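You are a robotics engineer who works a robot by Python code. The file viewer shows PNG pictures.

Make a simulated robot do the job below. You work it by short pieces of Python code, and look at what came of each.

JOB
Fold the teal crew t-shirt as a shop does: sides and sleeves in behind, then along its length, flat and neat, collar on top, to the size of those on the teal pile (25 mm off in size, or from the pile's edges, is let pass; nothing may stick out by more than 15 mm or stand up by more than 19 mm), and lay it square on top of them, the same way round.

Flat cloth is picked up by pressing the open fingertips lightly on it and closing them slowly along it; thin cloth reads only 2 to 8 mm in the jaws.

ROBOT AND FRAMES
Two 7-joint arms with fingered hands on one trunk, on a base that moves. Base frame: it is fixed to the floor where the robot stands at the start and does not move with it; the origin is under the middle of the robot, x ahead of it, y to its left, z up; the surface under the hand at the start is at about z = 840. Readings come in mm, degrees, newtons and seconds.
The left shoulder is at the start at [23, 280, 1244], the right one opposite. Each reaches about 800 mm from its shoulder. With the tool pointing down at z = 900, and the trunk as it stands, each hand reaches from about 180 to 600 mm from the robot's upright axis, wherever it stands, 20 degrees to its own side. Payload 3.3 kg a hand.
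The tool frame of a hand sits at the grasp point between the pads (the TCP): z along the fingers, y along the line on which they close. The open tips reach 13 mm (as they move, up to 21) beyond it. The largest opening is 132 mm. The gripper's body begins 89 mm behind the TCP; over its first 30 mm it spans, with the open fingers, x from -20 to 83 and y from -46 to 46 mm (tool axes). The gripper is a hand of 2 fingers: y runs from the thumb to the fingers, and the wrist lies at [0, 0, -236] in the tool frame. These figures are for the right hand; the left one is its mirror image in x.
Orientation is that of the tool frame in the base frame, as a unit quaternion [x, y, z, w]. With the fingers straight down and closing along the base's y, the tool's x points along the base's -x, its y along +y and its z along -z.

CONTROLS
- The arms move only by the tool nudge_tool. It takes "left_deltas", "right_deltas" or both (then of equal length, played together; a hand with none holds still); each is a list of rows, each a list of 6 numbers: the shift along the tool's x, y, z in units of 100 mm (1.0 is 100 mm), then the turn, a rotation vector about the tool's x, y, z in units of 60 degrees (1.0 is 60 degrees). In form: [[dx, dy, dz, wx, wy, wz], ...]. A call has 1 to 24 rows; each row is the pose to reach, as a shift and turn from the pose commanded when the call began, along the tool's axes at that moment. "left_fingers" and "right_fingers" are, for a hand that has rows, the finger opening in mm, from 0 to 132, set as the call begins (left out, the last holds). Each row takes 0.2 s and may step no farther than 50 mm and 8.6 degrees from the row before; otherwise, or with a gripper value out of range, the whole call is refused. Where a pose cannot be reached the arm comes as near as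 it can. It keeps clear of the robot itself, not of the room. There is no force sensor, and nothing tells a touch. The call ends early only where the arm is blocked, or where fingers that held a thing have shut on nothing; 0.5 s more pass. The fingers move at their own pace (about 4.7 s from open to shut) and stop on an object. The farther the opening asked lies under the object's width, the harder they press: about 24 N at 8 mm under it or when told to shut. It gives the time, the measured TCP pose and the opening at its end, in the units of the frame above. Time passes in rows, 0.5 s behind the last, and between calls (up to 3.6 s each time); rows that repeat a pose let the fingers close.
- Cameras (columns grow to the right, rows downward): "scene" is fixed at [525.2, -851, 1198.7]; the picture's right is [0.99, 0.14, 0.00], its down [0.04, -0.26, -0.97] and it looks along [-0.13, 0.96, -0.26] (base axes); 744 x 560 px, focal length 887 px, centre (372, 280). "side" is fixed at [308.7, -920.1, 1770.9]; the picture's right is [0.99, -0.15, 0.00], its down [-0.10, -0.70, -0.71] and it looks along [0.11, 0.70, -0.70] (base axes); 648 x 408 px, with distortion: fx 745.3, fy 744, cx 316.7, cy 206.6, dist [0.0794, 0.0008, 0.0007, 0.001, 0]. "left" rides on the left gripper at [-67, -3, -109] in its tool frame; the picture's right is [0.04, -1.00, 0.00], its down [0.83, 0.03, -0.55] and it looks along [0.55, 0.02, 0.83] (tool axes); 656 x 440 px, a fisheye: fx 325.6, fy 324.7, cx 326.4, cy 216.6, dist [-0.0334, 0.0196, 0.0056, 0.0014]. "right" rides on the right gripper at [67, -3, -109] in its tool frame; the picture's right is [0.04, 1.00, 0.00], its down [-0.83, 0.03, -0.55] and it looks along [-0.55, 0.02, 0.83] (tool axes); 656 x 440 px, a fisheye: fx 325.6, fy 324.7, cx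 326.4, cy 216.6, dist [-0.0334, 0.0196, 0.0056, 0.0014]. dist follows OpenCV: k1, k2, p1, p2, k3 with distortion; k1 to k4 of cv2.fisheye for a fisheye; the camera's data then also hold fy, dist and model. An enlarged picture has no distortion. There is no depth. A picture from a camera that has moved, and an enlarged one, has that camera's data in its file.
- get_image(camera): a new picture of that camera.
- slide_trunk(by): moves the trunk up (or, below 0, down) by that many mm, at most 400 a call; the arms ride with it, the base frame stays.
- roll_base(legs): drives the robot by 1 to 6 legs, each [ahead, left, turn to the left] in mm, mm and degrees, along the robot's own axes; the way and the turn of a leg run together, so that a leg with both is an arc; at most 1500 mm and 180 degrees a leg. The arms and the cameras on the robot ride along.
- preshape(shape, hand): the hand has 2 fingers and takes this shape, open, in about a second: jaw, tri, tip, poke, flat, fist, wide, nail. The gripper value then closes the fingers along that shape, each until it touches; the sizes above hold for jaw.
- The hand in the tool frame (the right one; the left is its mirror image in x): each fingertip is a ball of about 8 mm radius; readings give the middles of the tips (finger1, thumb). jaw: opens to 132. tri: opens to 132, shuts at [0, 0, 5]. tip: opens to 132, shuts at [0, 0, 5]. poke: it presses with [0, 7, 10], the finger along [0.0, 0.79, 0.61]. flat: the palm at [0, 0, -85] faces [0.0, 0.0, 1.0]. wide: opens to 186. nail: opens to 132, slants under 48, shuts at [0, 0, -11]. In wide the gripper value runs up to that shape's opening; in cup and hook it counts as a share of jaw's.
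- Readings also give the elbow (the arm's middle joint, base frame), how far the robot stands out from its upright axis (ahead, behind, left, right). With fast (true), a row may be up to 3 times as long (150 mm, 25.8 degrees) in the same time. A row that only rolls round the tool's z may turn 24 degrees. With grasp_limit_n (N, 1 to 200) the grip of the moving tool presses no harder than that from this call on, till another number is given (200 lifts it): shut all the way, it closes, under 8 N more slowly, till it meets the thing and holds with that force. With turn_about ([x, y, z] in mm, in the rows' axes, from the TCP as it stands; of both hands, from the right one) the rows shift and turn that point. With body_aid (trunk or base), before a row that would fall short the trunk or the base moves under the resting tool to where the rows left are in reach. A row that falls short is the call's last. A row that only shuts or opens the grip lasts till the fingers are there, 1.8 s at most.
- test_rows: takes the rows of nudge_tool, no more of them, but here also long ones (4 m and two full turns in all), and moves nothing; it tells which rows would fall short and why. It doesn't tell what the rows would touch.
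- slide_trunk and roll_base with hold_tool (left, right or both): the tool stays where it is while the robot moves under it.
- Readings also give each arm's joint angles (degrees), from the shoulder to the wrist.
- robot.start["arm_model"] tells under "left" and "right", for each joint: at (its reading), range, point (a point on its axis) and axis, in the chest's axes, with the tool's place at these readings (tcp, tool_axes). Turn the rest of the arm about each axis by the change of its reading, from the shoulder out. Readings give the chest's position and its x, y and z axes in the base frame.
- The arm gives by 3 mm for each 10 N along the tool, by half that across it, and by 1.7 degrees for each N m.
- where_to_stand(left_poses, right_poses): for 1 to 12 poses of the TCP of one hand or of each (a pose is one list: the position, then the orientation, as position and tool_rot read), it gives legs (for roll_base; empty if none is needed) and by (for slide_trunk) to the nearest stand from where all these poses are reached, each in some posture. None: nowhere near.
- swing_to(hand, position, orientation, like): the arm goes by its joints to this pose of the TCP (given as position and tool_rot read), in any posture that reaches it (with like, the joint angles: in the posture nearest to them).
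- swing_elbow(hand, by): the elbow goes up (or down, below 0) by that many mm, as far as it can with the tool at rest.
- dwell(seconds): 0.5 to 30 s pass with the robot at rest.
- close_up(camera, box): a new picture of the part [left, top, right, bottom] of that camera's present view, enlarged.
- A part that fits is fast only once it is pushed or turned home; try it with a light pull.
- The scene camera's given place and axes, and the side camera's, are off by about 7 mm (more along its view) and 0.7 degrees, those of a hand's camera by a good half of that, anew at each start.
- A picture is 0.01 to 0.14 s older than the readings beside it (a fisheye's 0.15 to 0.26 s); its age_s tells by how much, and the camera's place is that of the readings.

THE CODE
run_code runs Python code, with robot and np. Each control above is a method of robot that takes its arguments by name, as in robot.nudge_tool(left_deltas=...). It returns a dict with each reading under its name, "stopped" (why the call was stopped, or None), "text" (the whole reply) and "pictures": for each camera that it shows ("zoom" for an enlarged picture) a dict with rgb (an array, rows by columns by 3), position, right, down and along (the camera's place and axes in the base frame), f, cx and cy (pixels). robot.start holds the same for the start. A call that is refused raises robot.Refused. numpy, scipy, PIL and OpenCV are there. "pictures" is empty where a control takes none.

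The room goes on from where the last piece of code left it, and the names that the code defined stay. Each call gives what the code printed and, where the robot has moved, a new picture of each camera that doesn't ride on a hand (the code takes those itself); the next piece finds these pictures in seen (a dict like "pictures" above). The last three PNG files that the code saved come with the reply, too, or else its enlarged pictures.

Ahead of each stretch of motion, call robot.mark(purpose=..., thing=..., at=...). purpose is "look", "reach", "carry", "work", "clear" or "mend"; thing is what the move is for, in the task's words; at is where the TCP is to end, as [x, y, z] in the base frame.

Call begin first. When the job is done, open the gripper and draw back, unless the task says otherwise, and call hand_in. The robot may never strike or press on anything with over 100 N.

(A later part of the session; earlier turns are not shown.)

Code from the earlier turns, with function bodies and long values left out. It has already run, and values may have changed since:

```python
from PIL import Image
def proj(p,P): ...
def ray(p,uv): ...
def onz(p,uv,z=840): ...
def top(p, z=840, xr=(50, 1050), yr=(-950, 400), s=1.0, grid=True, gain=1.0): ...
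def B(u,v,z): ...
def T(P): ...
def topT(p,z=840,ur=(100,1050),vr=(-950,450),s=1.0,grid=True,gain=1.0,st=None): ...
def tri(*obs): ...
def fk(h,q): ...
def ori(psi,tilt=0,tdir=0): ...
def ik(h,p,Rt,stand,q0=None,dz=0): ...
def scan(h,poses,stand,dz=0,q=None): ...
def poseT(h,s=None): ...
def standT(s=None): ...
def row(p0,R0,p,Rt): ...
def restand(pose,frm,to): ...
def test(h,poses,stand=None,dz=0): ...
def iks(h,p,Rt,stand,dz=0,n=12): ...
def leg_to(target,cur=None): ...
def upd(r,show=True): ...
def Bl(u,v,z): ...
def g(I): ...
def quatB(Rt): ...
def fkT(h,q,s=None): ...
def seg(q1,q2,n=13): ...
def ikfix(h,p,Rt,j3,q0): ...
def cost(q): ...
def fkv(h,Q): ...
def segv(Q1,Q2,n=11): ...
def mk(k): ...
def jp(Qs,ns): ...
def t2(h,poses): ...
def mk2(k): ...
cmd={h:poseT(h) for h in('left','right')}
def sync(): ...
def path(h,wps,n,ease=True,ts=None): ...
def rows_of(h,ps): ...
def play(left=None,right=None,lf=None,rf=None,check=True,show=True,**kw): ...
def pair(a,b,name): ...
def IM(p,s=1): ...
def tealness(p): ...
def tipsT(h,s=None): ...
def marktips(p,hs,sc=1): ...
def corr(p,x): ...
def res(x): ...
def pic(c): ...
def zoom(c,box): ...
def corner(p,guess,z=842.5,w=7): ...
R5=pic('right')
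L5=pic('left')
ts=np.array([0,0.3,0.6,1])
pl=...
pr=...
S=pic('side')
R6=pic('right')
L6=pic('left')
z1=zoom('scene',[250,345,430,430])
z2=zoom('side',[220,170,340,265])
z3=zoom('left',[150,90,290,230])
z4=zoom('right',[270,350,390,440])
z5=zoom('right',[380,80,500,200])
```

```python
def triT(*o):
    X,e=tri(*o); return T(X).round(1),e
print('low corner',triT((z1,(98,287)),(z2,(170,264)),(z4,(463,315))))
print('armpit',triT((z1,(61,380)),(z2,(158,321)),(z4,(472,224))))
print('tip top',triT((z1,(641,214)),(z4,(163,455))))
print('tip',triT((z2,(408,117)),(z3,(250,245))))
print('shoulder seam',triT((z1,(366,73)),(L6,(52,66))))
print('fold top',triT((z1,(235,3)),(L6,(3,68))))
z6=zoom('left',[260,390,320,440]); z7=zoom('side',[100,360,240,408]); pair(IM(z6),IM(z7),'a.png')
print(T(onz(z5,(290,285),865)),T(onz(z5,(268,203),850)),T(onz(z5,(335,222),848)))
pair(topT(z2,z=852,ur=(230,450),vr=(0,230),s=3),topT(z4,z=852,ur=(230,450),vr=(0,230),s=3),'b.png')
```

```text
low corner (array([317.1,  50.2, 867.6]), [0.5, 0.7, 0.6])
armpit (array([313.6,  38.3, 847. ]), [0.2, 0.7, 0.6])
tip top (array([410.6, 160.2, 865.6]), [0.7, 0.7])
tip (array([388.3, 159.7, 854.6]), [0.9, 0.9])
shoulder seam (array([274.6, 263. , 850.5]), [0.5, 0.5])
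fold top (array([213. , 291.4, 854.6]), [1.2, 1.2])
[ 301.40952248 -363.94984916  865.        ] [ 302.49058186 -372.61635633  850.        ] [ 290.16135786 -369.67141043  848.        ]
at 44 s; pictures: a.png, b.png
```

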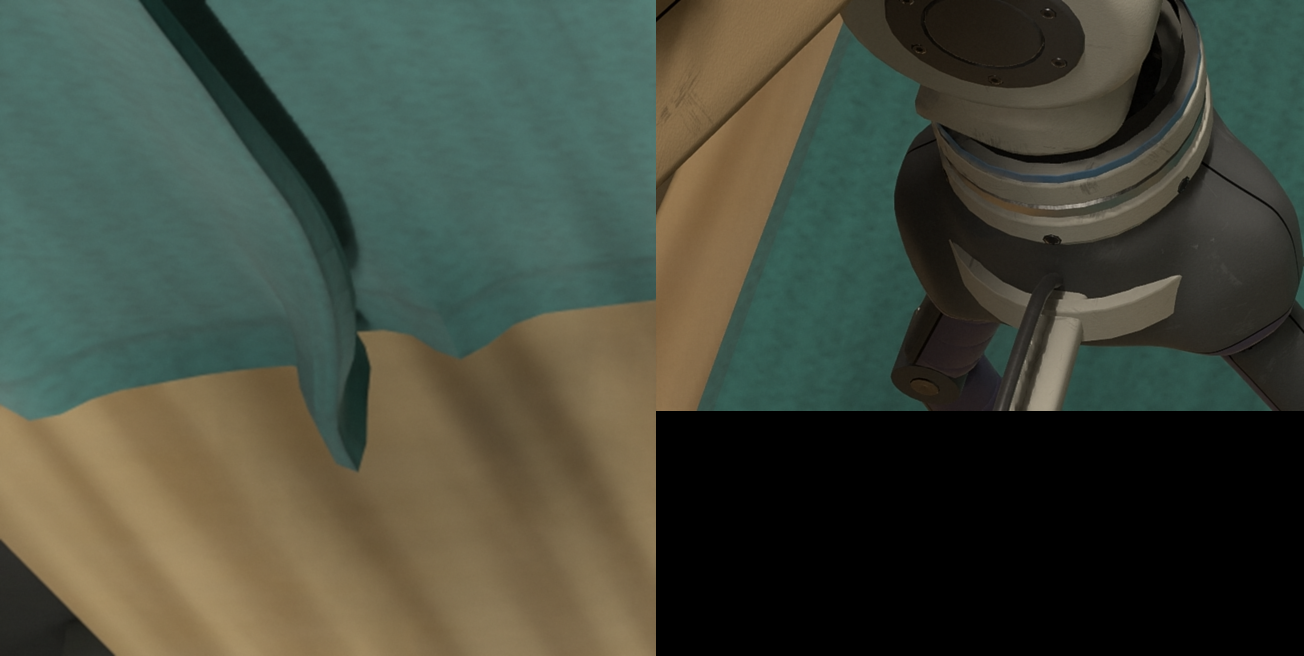

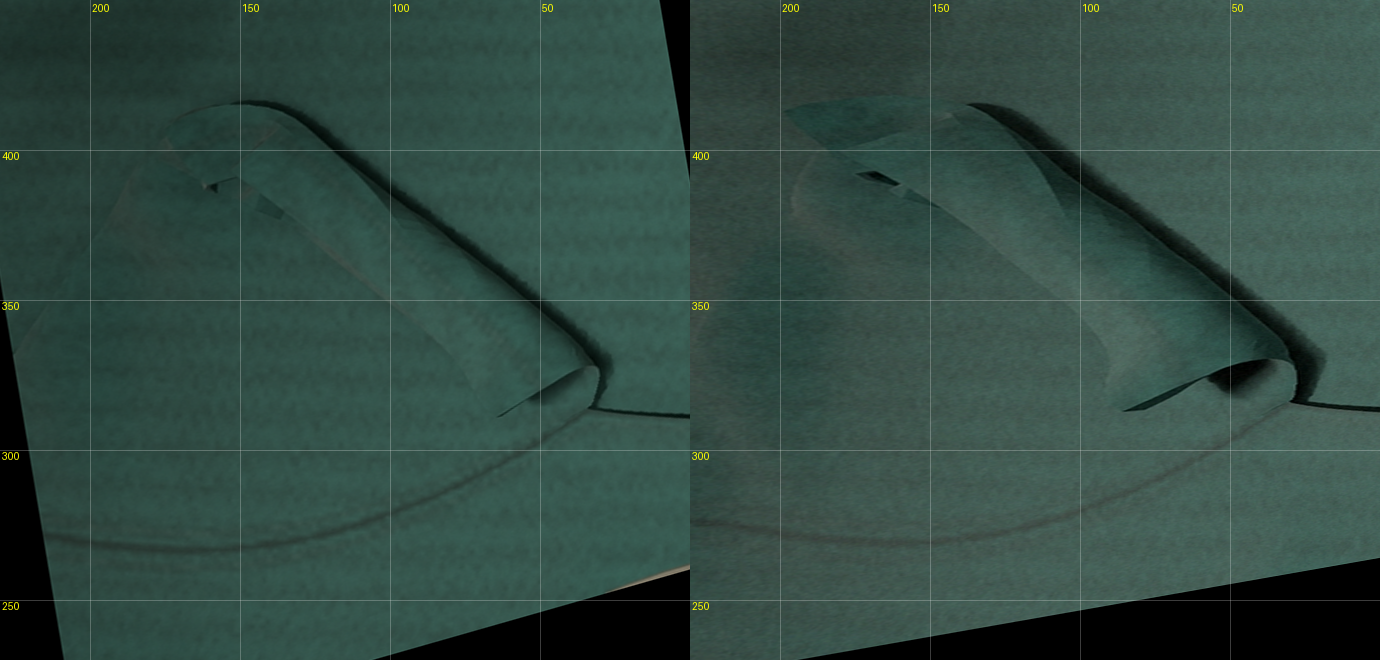

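```python
nrm=np.array([0.77,-0.64,0]); m=np.array([353,104,0.])
def at(p,z): p=np.array(p,float).copy(); p[2]=z; return p
robot.mark(purpose='mend',thing='teal t-shirt, smooth the near cuff and hem corner',at=Bl(*at(m+nrm*80,868)))
ts=np.array([0,0.36,0.5,0.72,0.9,1])
pl=path('left',[(at(m-nrm*28,898),ori(136)),(at(m-nrm*30,861),ori(140)),(at(m+nrm*20,860),ori(140)),(at(m+nrm*65,859),ori(140)),(at(m+nrm*85,872),ori(140))],24,ts=ts,ease=False)
pr=path('right',[((300,-358,900),ori(90)),((295,-358,862),ori(90)),((325,-358,861),ori(90)),((355,-358,860),ori(90)),((372,-358,873),ori(90))],24,ts=ts,ease=False)
r=play(left=pl,right=pr,lf=76)
z1=zoom('scene',[250,335,450,440]); z2=zoom('side',[210,160,370,275]); pair(IM(z1),IM(z2),'a.png')
pair(IM(pic('left')),IM(pic('right')),'b.png')
```

```text
t 49.7 stopped None stand [  47.6 -194.    -2.9] chest z 1243.8
  left [418.5  48.7 873.1] z-axis [ 0.  0. -1.] y-axis [-0.64 -0.77 -0.  ] gap 75.6 [[-0.3, 46.1, 5.4], [-0.2, -46.5, 4.7]] [  98.   35. -117.  110.  -66.   -2.   36.]
  right [ 373.7 -359.   873.4] z-axis [ 0.  0. -1.] y-axis [-1.  0. -0.] gap 34.0 [[0.0, 24.8, 5.1], [0.2, -26.5, 5.3]] [  99.   14. -118.  110.  -63.   -1.    0.]
  err [array([ 0.1, -0.9,  1.1]), array([ 1.7, -1. ,  0.4])]
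at 50 s; pictures: scene, side, a.png, b.png
```

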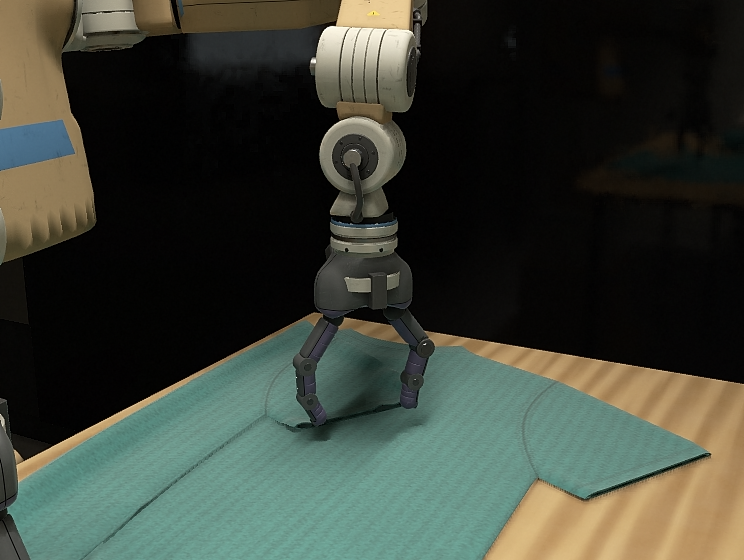

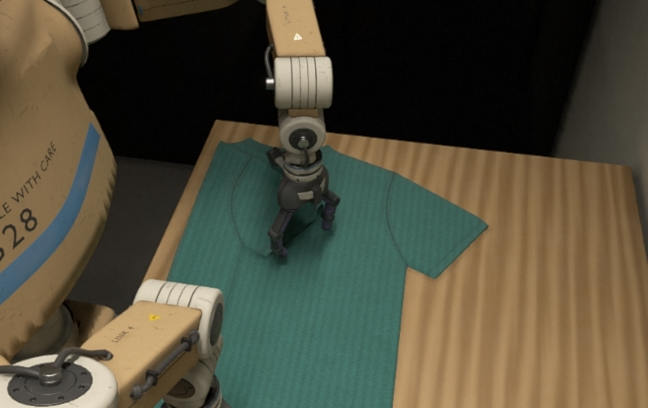

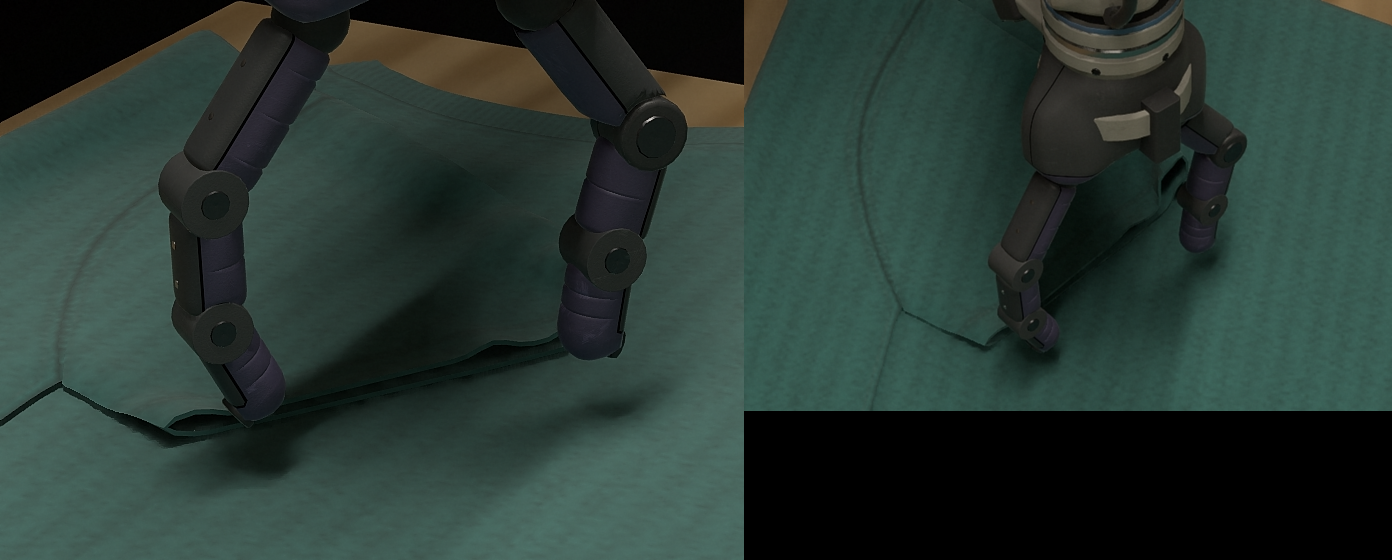

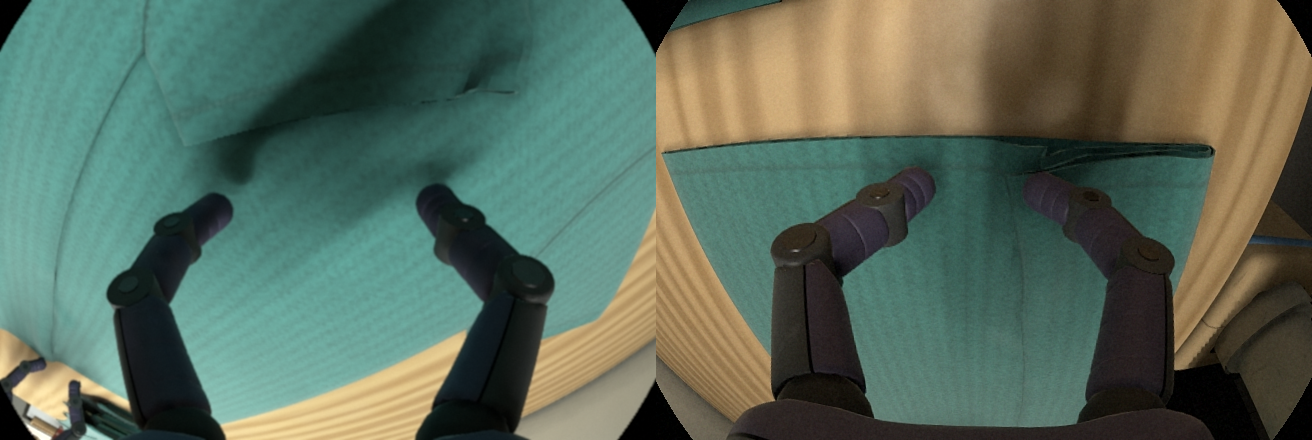

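```python
za=zoom('right',[330,110,570,230]); zb=zoom('left',[0,350,140,440]); pair(IM(za),IM(zb),'a.png')
R7=pic('right'); S=pic('side')
pair(topT(R7,z=844,ur=(170,630),vr=(-420,-200),s=2),topT(S,z=844,ur=(170,760),vr=(-250,360),s=1.5),'b.png')
print('fhem',corner(R6,(595,-373)),'ftip',corner(L6,(720,157)),corner(S,(720,157)))
st=standT()
for dz in (0,-60,-100):
    print('dz',dz)
    for (p,Rt) in (((690,150,853),ori(45,40,45)),((690,150,853),ori(45,50,45)),((690,150,853),ori(30,45,30)),((690,150,853),ori(55,50,55))):
        q,e=ik('left',p,Rt,st,[90,15,-130,50,-30,0,-90],dz); print(' L',q.round(),round(e,1))
    for (p,Rt) in (((568,-356,853),ori(90)),((568,-356,853),ori(90,15,90)),((568,-356,853),ori(70,20,70)),((568,-356,853),ori(60,20,60))):
        q,e=ik('right',p,Rt,st,[92,11,-128,47,-61,25,-43],dz); print(' R',q.round(),round(e,1))
```

```text
fhem [ 596.00285898 -372.03478828] ftip [721.77062767 158.65568866] [718.53524228 155.8961075 ]
dz 0
 L [  76.   -3. -146.   13.  -50.    6.  -91.] 3.3
 L [  73.   -2. -128.   15.  -51.  -21. -101.] 0.0
 L [  87.   12. -143.   53.  -39.  -19.  -93.] 0.0
 L [  63.   -0.  -62.   12.   -4.  -61. -171.] 0.8
 R [  86.  -15. -146.   24.  -52.   44.  -35.] 10.3
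 R [  86.   -5. -141.   27.  -40.   50.  -34.] 0.0
 R [  85.    9. -112.   45.  -51.   22.  -28.] 0.0
 R [  85.   12. -108.   53.  -51.   13.  -17.] 0.0
dz -60
 L [  91.    3. -141.   35.  -56.   -1.  -88.] 0.0
 L [  89.    3. -140.   42.  -58.  -16.  -81.] 0.0
 L [  98.   15. -142.   63.  -45.  -19.  -91.] 0.0
 L [  79.   -8. -146.   12.  -62.   -2.  -84.] 9.0
 R [  95.  -15. -146.   28.  -57.   50.  -36.] 5.2
 R [  95.   -2. -132.   35.  -52.   47.  -41.] 0.0
 R [  93.   12. -109.   53.  -57.   22.  -25.] 0.0
 R [  92.   15. -107.   60.  -57.   14.  -13.] 0.0
dz -100
 L [  97.    5. -140.   42.  -59.   -1.  -87.] 0.0
 L [  96.    4. -140.   49.  -61.  -15.  -79.] 0.0
 L [ 104.   17. -141.   68.  -48.  -17.  -91.] 0.0
 L [  84.   -9. -146.   13.  -66.    0.  -86.] 3.4
 R [ 100.  -15. -146.   30.  -59.   53.  -37.] 4.2
 R [ 100.   -1. -130.   37.  -57.   48.  -41.] 0.0
 R [  97.   13. -108.   56.  -61.   24.  -23.] 0.0
 R [  97.   16. -105.   63.  -60.   16.  -11.] 0.0
at 50 s; pictures: a.png, b.png
```

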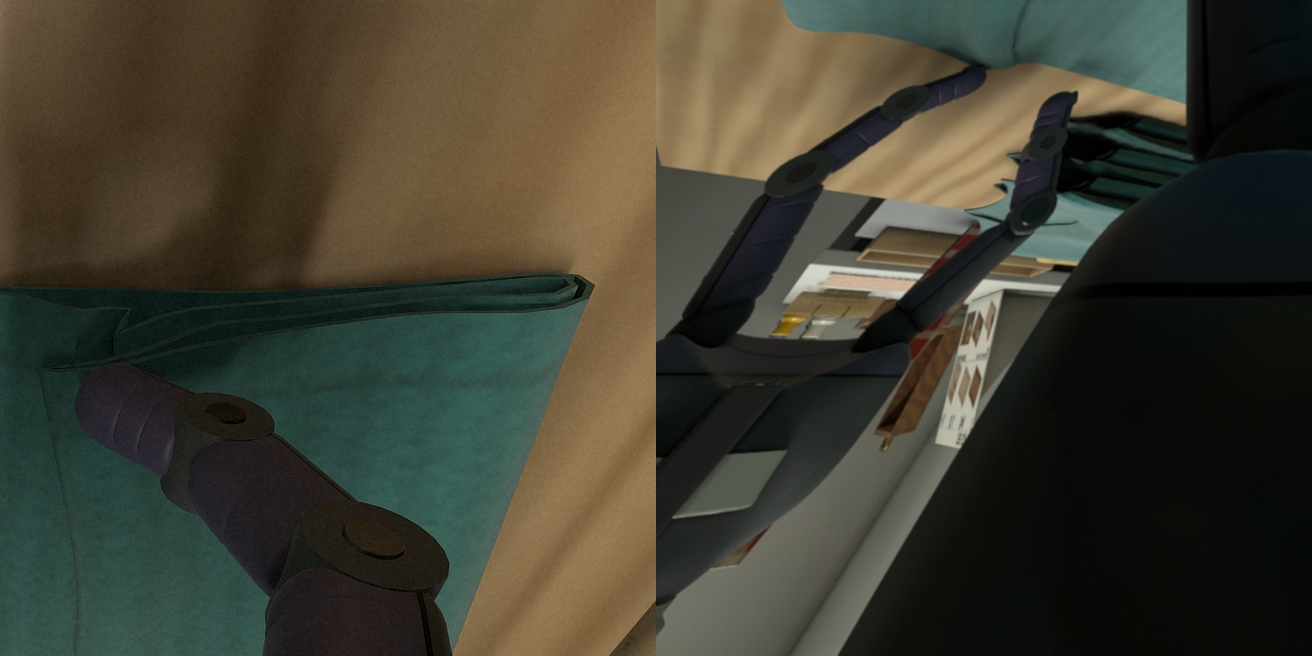

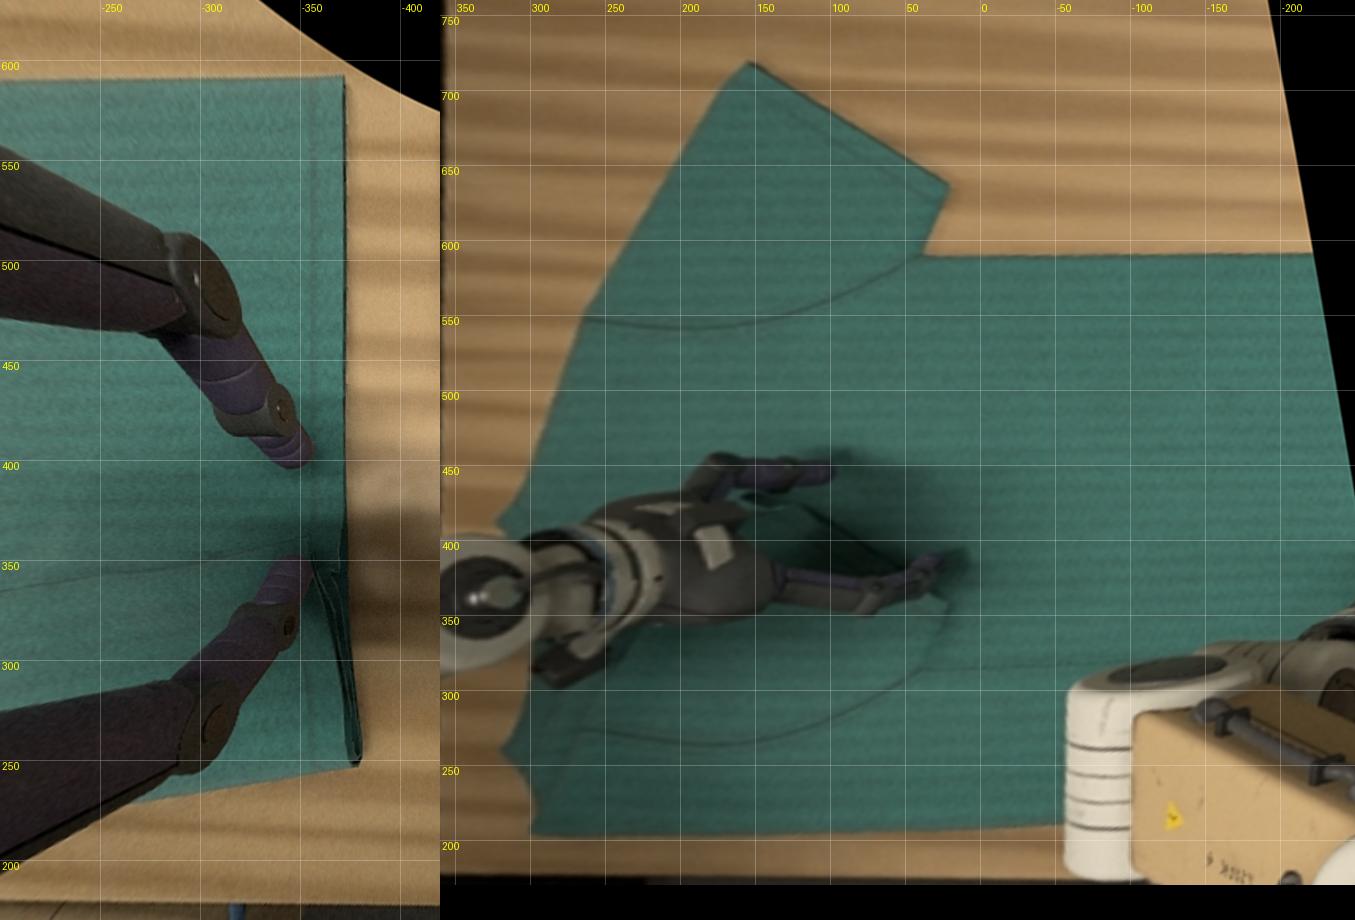

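```python
za=zoom('right',[335,120,445,190]); zb=zoom('left',[0,345,70,395]); 
def gain(p,g_=2.0): return Image.fromarray(np.clip(p['rgb'].astype(float)*g_,0,255).astype('u1'))
pair(gain(za,2.5),gain(zb,1.2),'a.png')
topT(R7,z=845,ur=(170,630),vr=(-420,100),s=2,gain=1.4).save('b.png')
zc=zoom('scene',[0,430,260,560]); gain(zc,1.4).save('c.png')
```

```text
at 50 s; pictures: a.png, b.png, c.png
```

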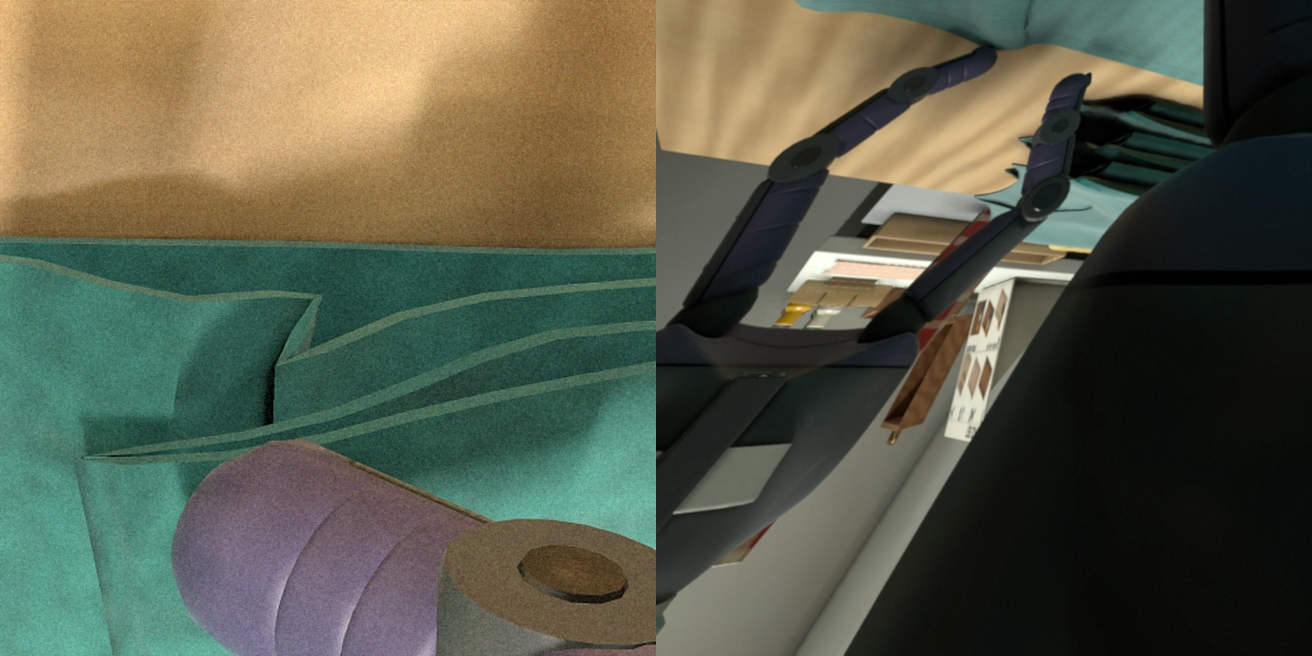

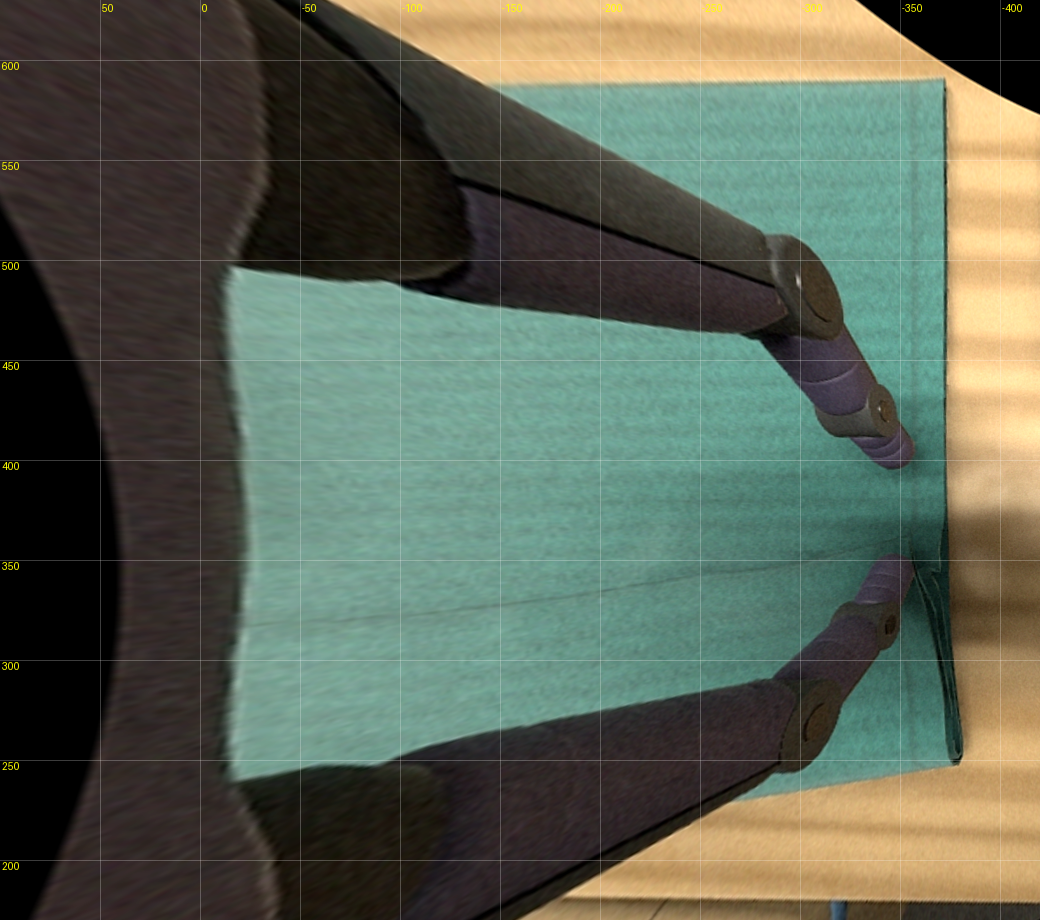

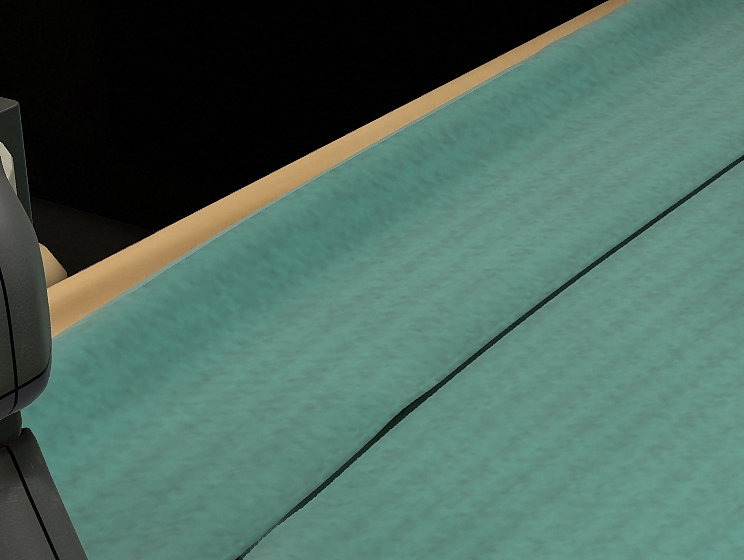

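```python
OL=ori(38,44,38)
robot.mark(purpose='mend',thing='teal t-shirt, hem end of the near fold',at=Bl(266,-356,857))
pl=path('left',[((500,70,930),ori(100,15,38)),((660,140,890),OL)],22)
pr=path('right',[((340,-357,884),ori(90)),((292,-356,878),ori(90)),((288,-355,857),ori(90)),((264,-355,857),ori(90))],22,ts=np.array([0,0.2,0.42,0.68,1]),ease=False)
r=play(left=pl,right=pr,lf=34)
R8=pic('right'); L8=pic('left')
pair(topT(R8,z=846,ur=(170,500),vr=(-420,-100),s=2,gain=1.4),gain(zoom('right',[170,90,500,260]),1.8),'a.png')
pair(IM(L8),topT(L8,z=842.5,ur=(560,780),vr=(0,280),s=2.3),'b.png')
```

```text
t 54.7 stopped None stand [  47.6 -194.    -2.9] chest z 1243.5
  left [659.7 139.4 891.2] z-axis [ 0.55  0.43 -0.72] y-axis [-0.62  0.79  0.  ] gap 33.7 [[0.7, 23.9, 4.7], [0.6, -24.8, 3.8]] [  91.   16. -126.   65.  -60.  -30.  -86.]
  right [ 266.  -355.6  857.5] z-axis [ 0.  0. -1.] y-axis [-1.  0. -0.] gap 37.0 [[0.0, 24.8, 5.1], [0.4, -25.3, 3.4]] [  95.   10. -119.  132.  -66.  -16.   25.]
  err [array([-0.3, -0.6,  1.2]), array([ 2. , -0.6,  0.5])]
at 55 s; pictures: scene, side, a.png, b.png
```

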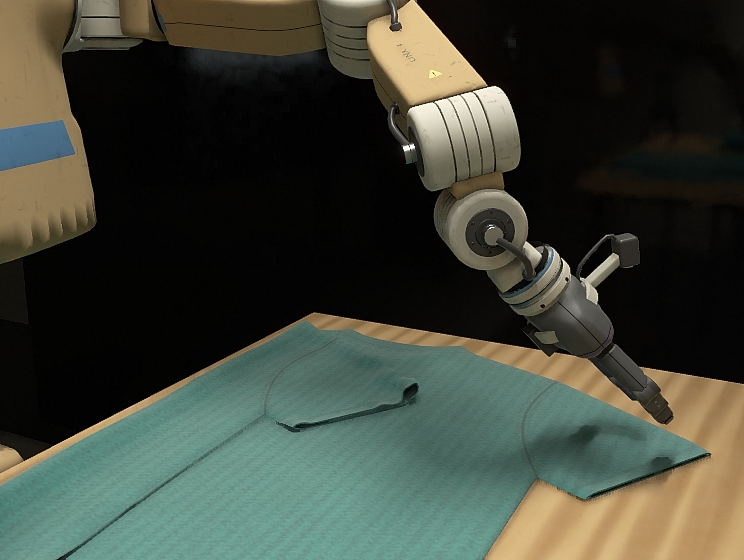

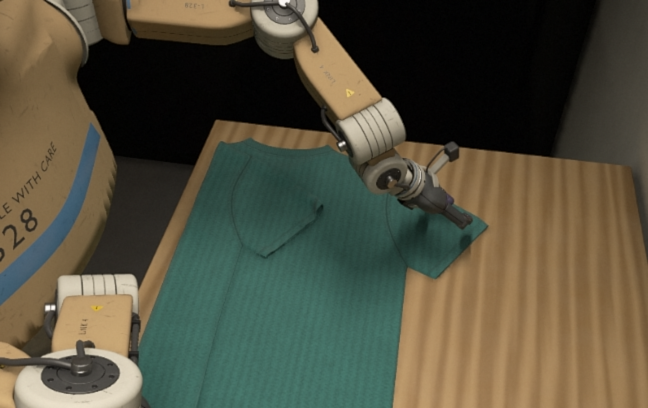

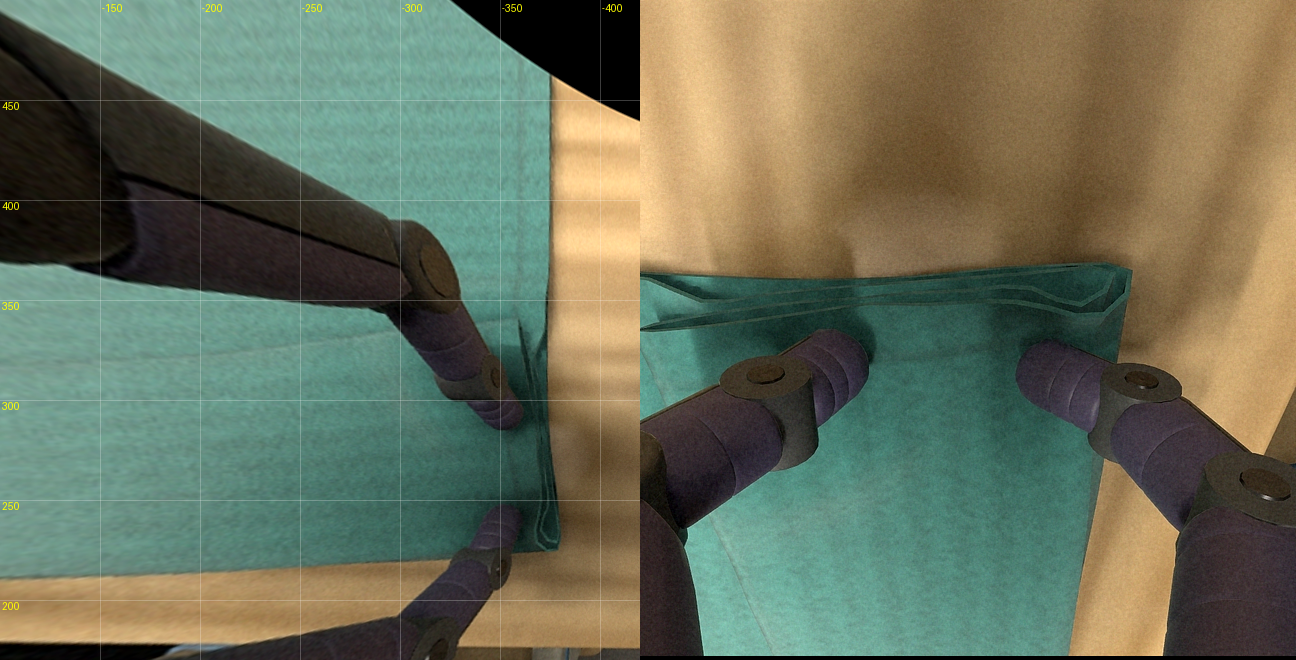

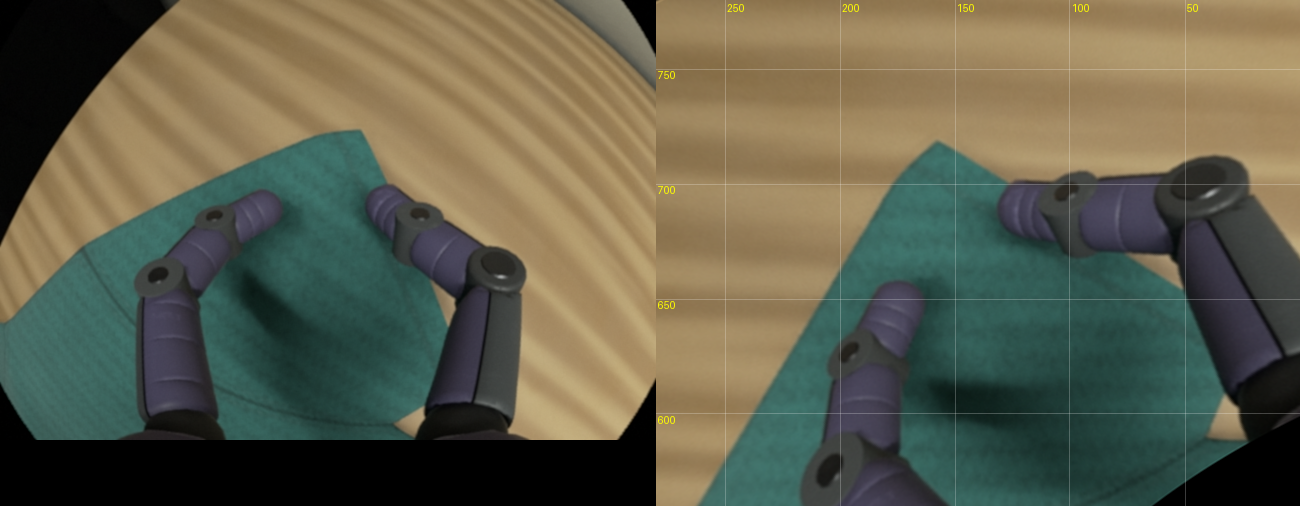

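```python
OR=ori(72,20,72)
robot.mark(purpose='mend',thing='teal t-shirt, hem end of the near fold',at=Bl(248,-355,900))
r=play(right=path('right',[((247,-355,857.5),ori(90)),((248,-355,878),ori(90)),((285,-355,915),ori(88))],10,ts=np.array([0,0.45,0.72,1]),ease=False))
R9=pic('right')
pair(topT(R9,z=846,ur=(170,500),vr=(-420,-100),s=2,gain=1.4),gain(zoom('right',[170,60,500,230]),1.8),'a.png')
z1=zoom('scene',[360,365,440,420]); z2=zoom('side',[285,185,350,232]); pair(gain(z1,1.5),gain(z2,1.5),'b.png')
```

```text
t 57.5 stopped None stand [  47.6 -194.    -2.9] chest z 1243.4
  left [659.9 138.7 891.3] z-axis [ 0.55  0.43 -0.72] y-axis [-0.62  0.79  0.  ] gap 33.7 [[0.7, 23.9, 4.7], [0.6, -24.8, 3.8]] [  91.   16. -126.   65.  -60.  -30.  -86.]
  right [ 286.4 -356.4  915.1] z-axis [ 0.    0.01 -1.  ] y-axis [-1.    0.04 -0.  ] gap 34.3 [[0.0, 24.8, 5.1], [0.0, -26.5, 5.5]] [ 105.   13. -113.  134.  -66.   -4.   27.]
  err [array([-0.1, -1.3,  1.3]), array([ 1.4, -1.4,  0.1])]
at 57 s; pictures: scene, side, a.png, b.png
```

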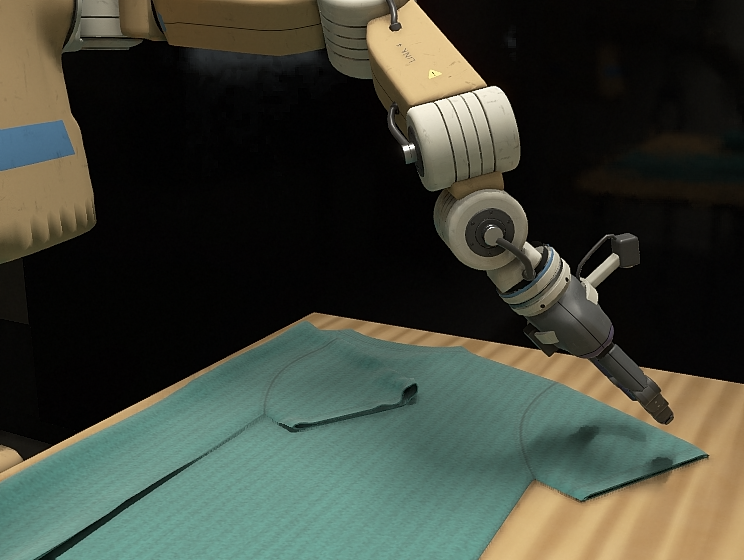

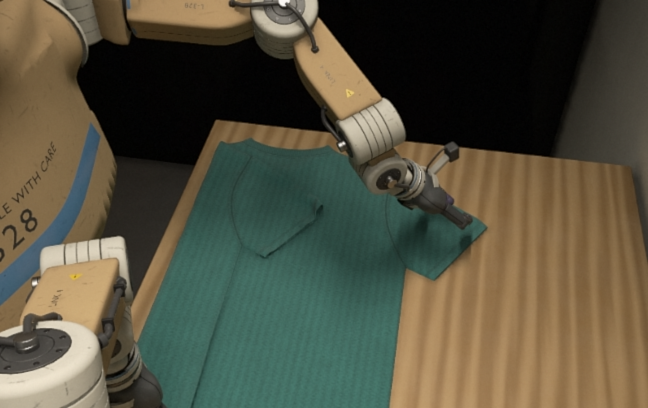

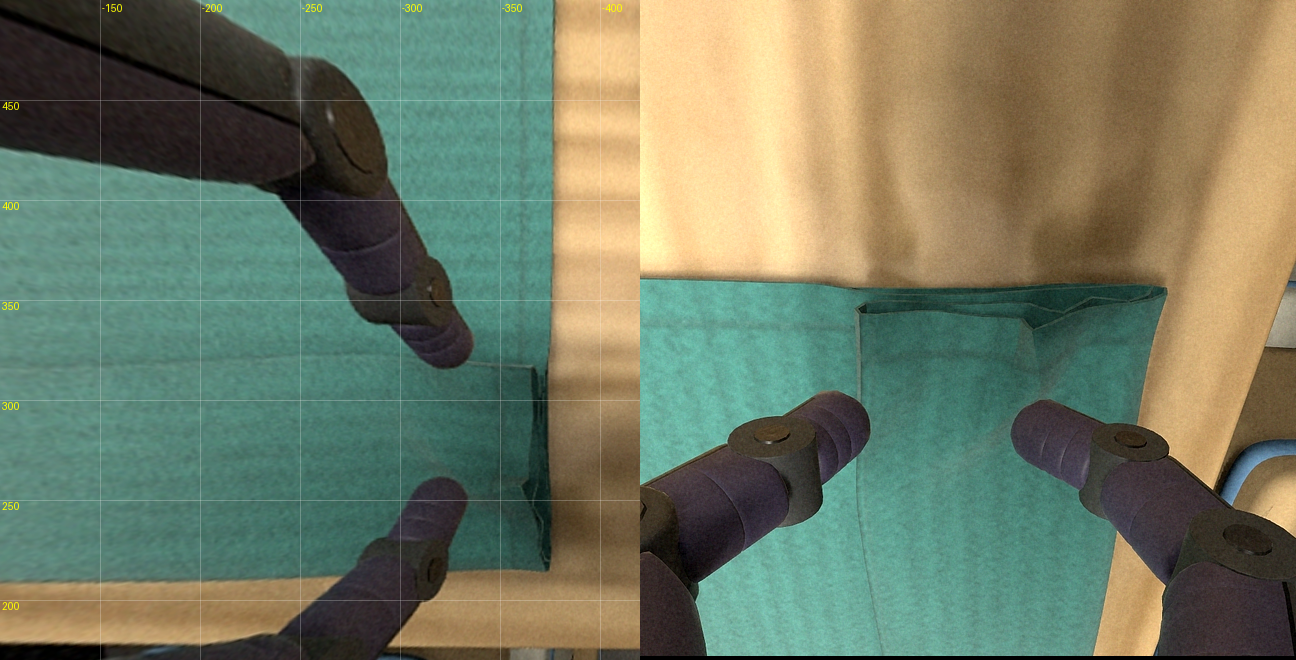

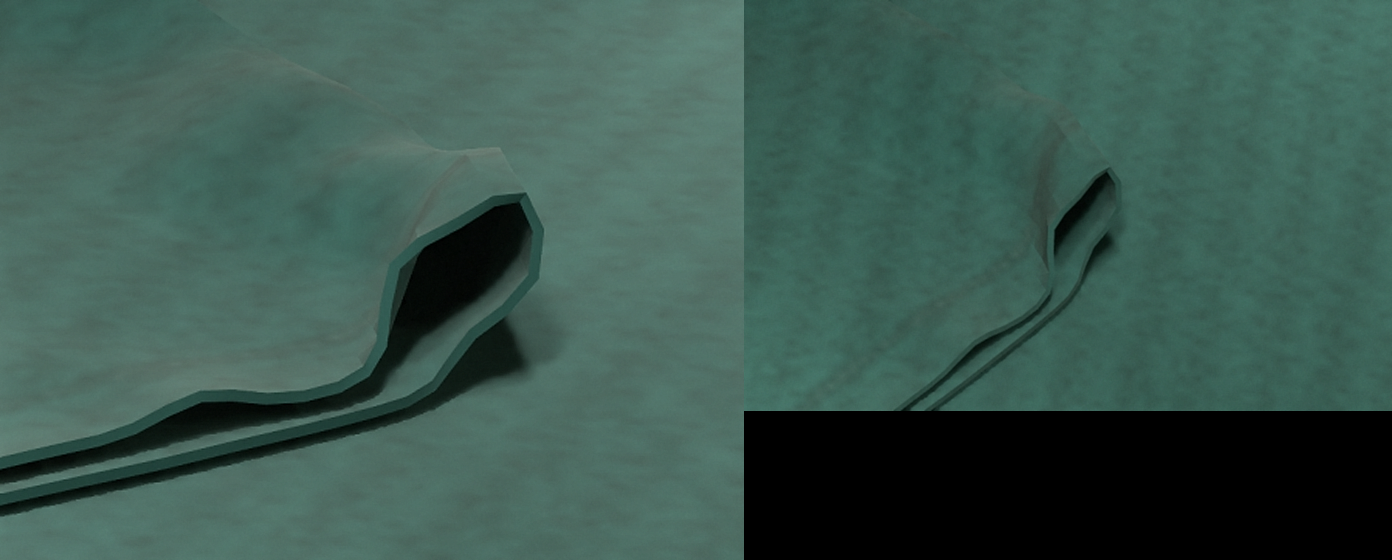

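```python
print('tip pucker',triT((z1,(525,195)),(z2,(364,170))))
robot.mark(purpose='reach',thing='teal t-shirt, far sleeve tip and hem corner',at=Bl(556,-356,885))
r=play(right=path('right',[((430,-356,925),ori(80,10,72)),((552,-356,888),OR)],13))
R10=pic('right'); L10=pic('left'); S=pic('side')
print('fhem',corner(R10,(585,-376),w=11),'ftip',corner(L10,(717,155),w=11),corner(S,(717,155)),'farm',corner(S,(588,38)),'col',corner(S,(260,323)),corner(S,(413,325)))
pair(topT(R10,z=842.5,ur=(450,680),vr=(-480,-220),s=2.5,gain=1.4),topT(L10,z=842.5,ur=(560,790),vr=(0,280),s=2.5),'a.png')
topT(S,z=844,ur=(170,760),vr=(-280,360),s=1.6).save('b.png')
```

```text
tip pucker (array([433.2, 138.7, 863.2]), [0.1, 0.1])
t 61.0 stopped None stand [  47.6 -194.    -2.9] chest z 1243.0
  left [660.1 138.6 891.4] z-axis [ 0.55  0.43 -0.72] y-axis [-0.62  0.79  0.  ] gap 33.7 [[0.7, 23.9, 4.7], [0.6, -24.8, 3.8]] [  91.   16. -126.   66.  -60.  -30.  -85.]
  right [ 554.  -357.   888.8] z-axis [ 0.11  0.32 -0.94] y-axis [-0.95  0.31 -0.  ] gap 34.3 [[0.0, 24.8, 5.1], [0.0, -26.5, 5.5]] [  94.   17. -115.   66.  -49.   19.  -19.]
  err [array([ 0.1, -1.4,  1.4]), array([ 2. , -1. ,  0.8])]
fhem [ 587.34534871 -377.03747061] ftip [717.04825895 154.23267203] [717.06767264 152.11638632] farm [588.45427115  36.88664801] col [259.62955887 320.60444017] [413.56242869 323.29637091]
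at 61 s; pictures: scene, side, a.png, b.png
```

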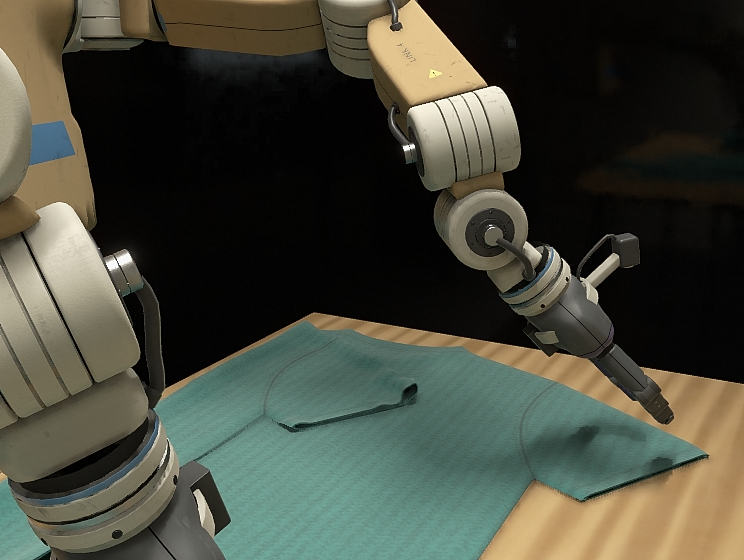

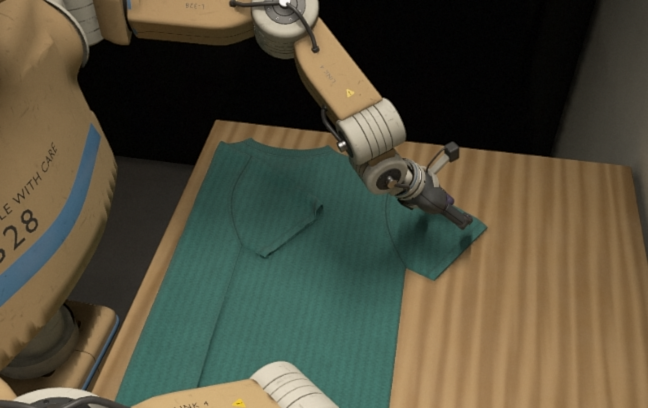

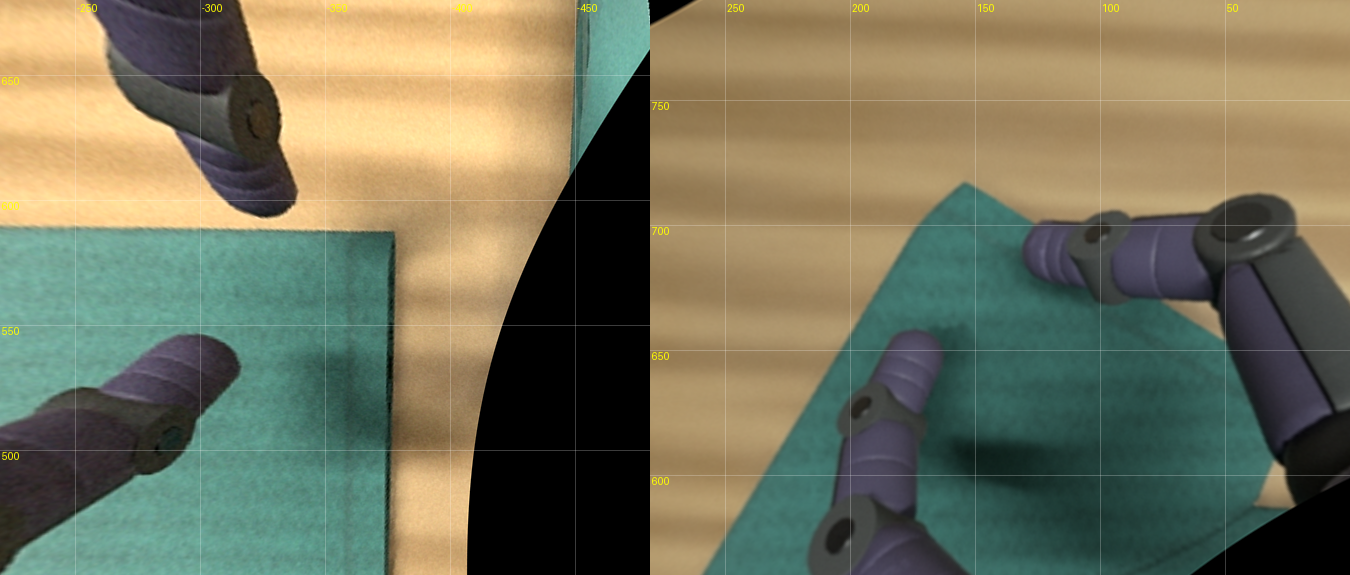

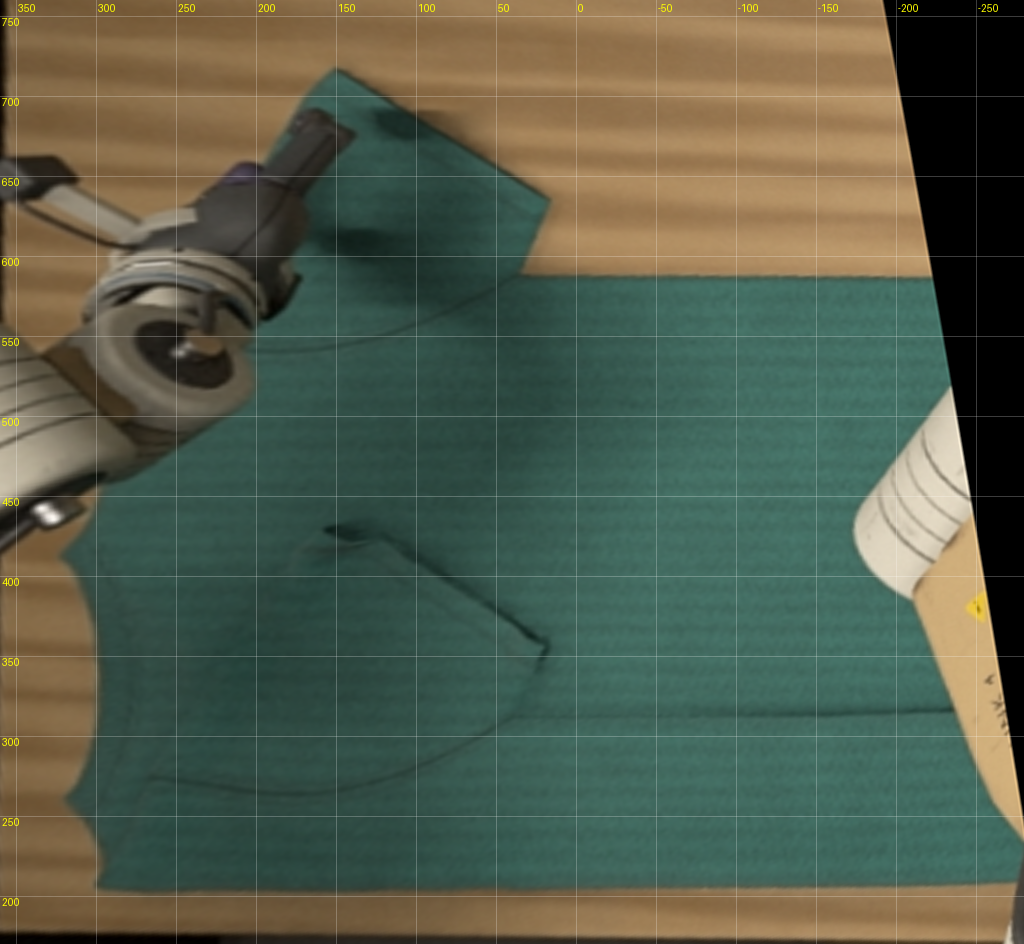

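```python
robot.mark(purpose='reach',thing='teal t-shirt, far sleeve tip and hem corner',at=Bl(683,156,851))
r=play(left=path('left',[((680,154,866),OL),((683.3,156,850.5),OL)],7),right=path('right',[((557,-358,868),OR),((557.5,-358,852),OR)],7))
yl=OL.as_matrix()[:,1]; yr=OR.as_matrix()[:,1]
sl=[(cmd['left'][0]+yl*13*min(1,k/6),OL) for k in range(1,9)]; sr=[(cmd['right'][0]+yr*13*min(1,k/6),OR) for k in range(1,9)]
r=play(left=sl,right=sr,lf=0,rf=0)
pair(gain(zoom('left',[200,100,460,300]),1.5),gain(zoom('right',[200,90,460,290]),1.5),'a.png')
```

```text
t 62.8 stopped None stand [  47.6 -194.    -2.9] chest z 1242.3
  left [684.2 154.4 853.3] z-axis [ 0.55  0.43 -0.72] y-axis [-0.62  0.79  0.  ] gap 33.7 [[0.4, 24.1, 5.4], [0.6, -24.8, 3.8]] [  83.   14. -125.   48.  -51.  -27.  -97.]
  right [ 559.2 -358.7  855. ] z-axis [ 0.11  0.33 -0.94] y-axis [-0.95  0.31 -0.  ] gap 35.3 [[0.0, 24.8, 5.1], [0.0, -26.5, 5.5]] [  89.   14. -117.   59.  -46.   20.  -22.]
  err [array([ 0.9, -1.6,  2.8]), array([ 1.7, -0.7,  3. ])]
t 64.8 stopped None stand [  47.6 -194.    -2.9] chest z 1242.2
  left [676.4 164.1 853.9] z-axis [ 0.55  0.43 -0.71] y-axis [-0.62  0.79  0.  ] gap 0.0 [[-0.2, 7.0, 6.1], [-0.3, -10.2, 5.9]] [  84.   17. -125.   54.  -51.  -29.  -96.]
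  right [ 548.  -355.2  856. ] z-axis [ 0.11  0.33 -0.94] y-axis [-0.95  0.31 -0.01] gap 0.0 [[-0.4, 9.0, 6.2], [0.1, -4.6, 6.0]] [  89.   16. -116.   65.  -46.   17.  -20.]
  err [array([ 1.1, -2.1,  3.4]), array([ 2.9, -1.2,  4. ])]
at 65 s; pictures: scene, side, a.png
```

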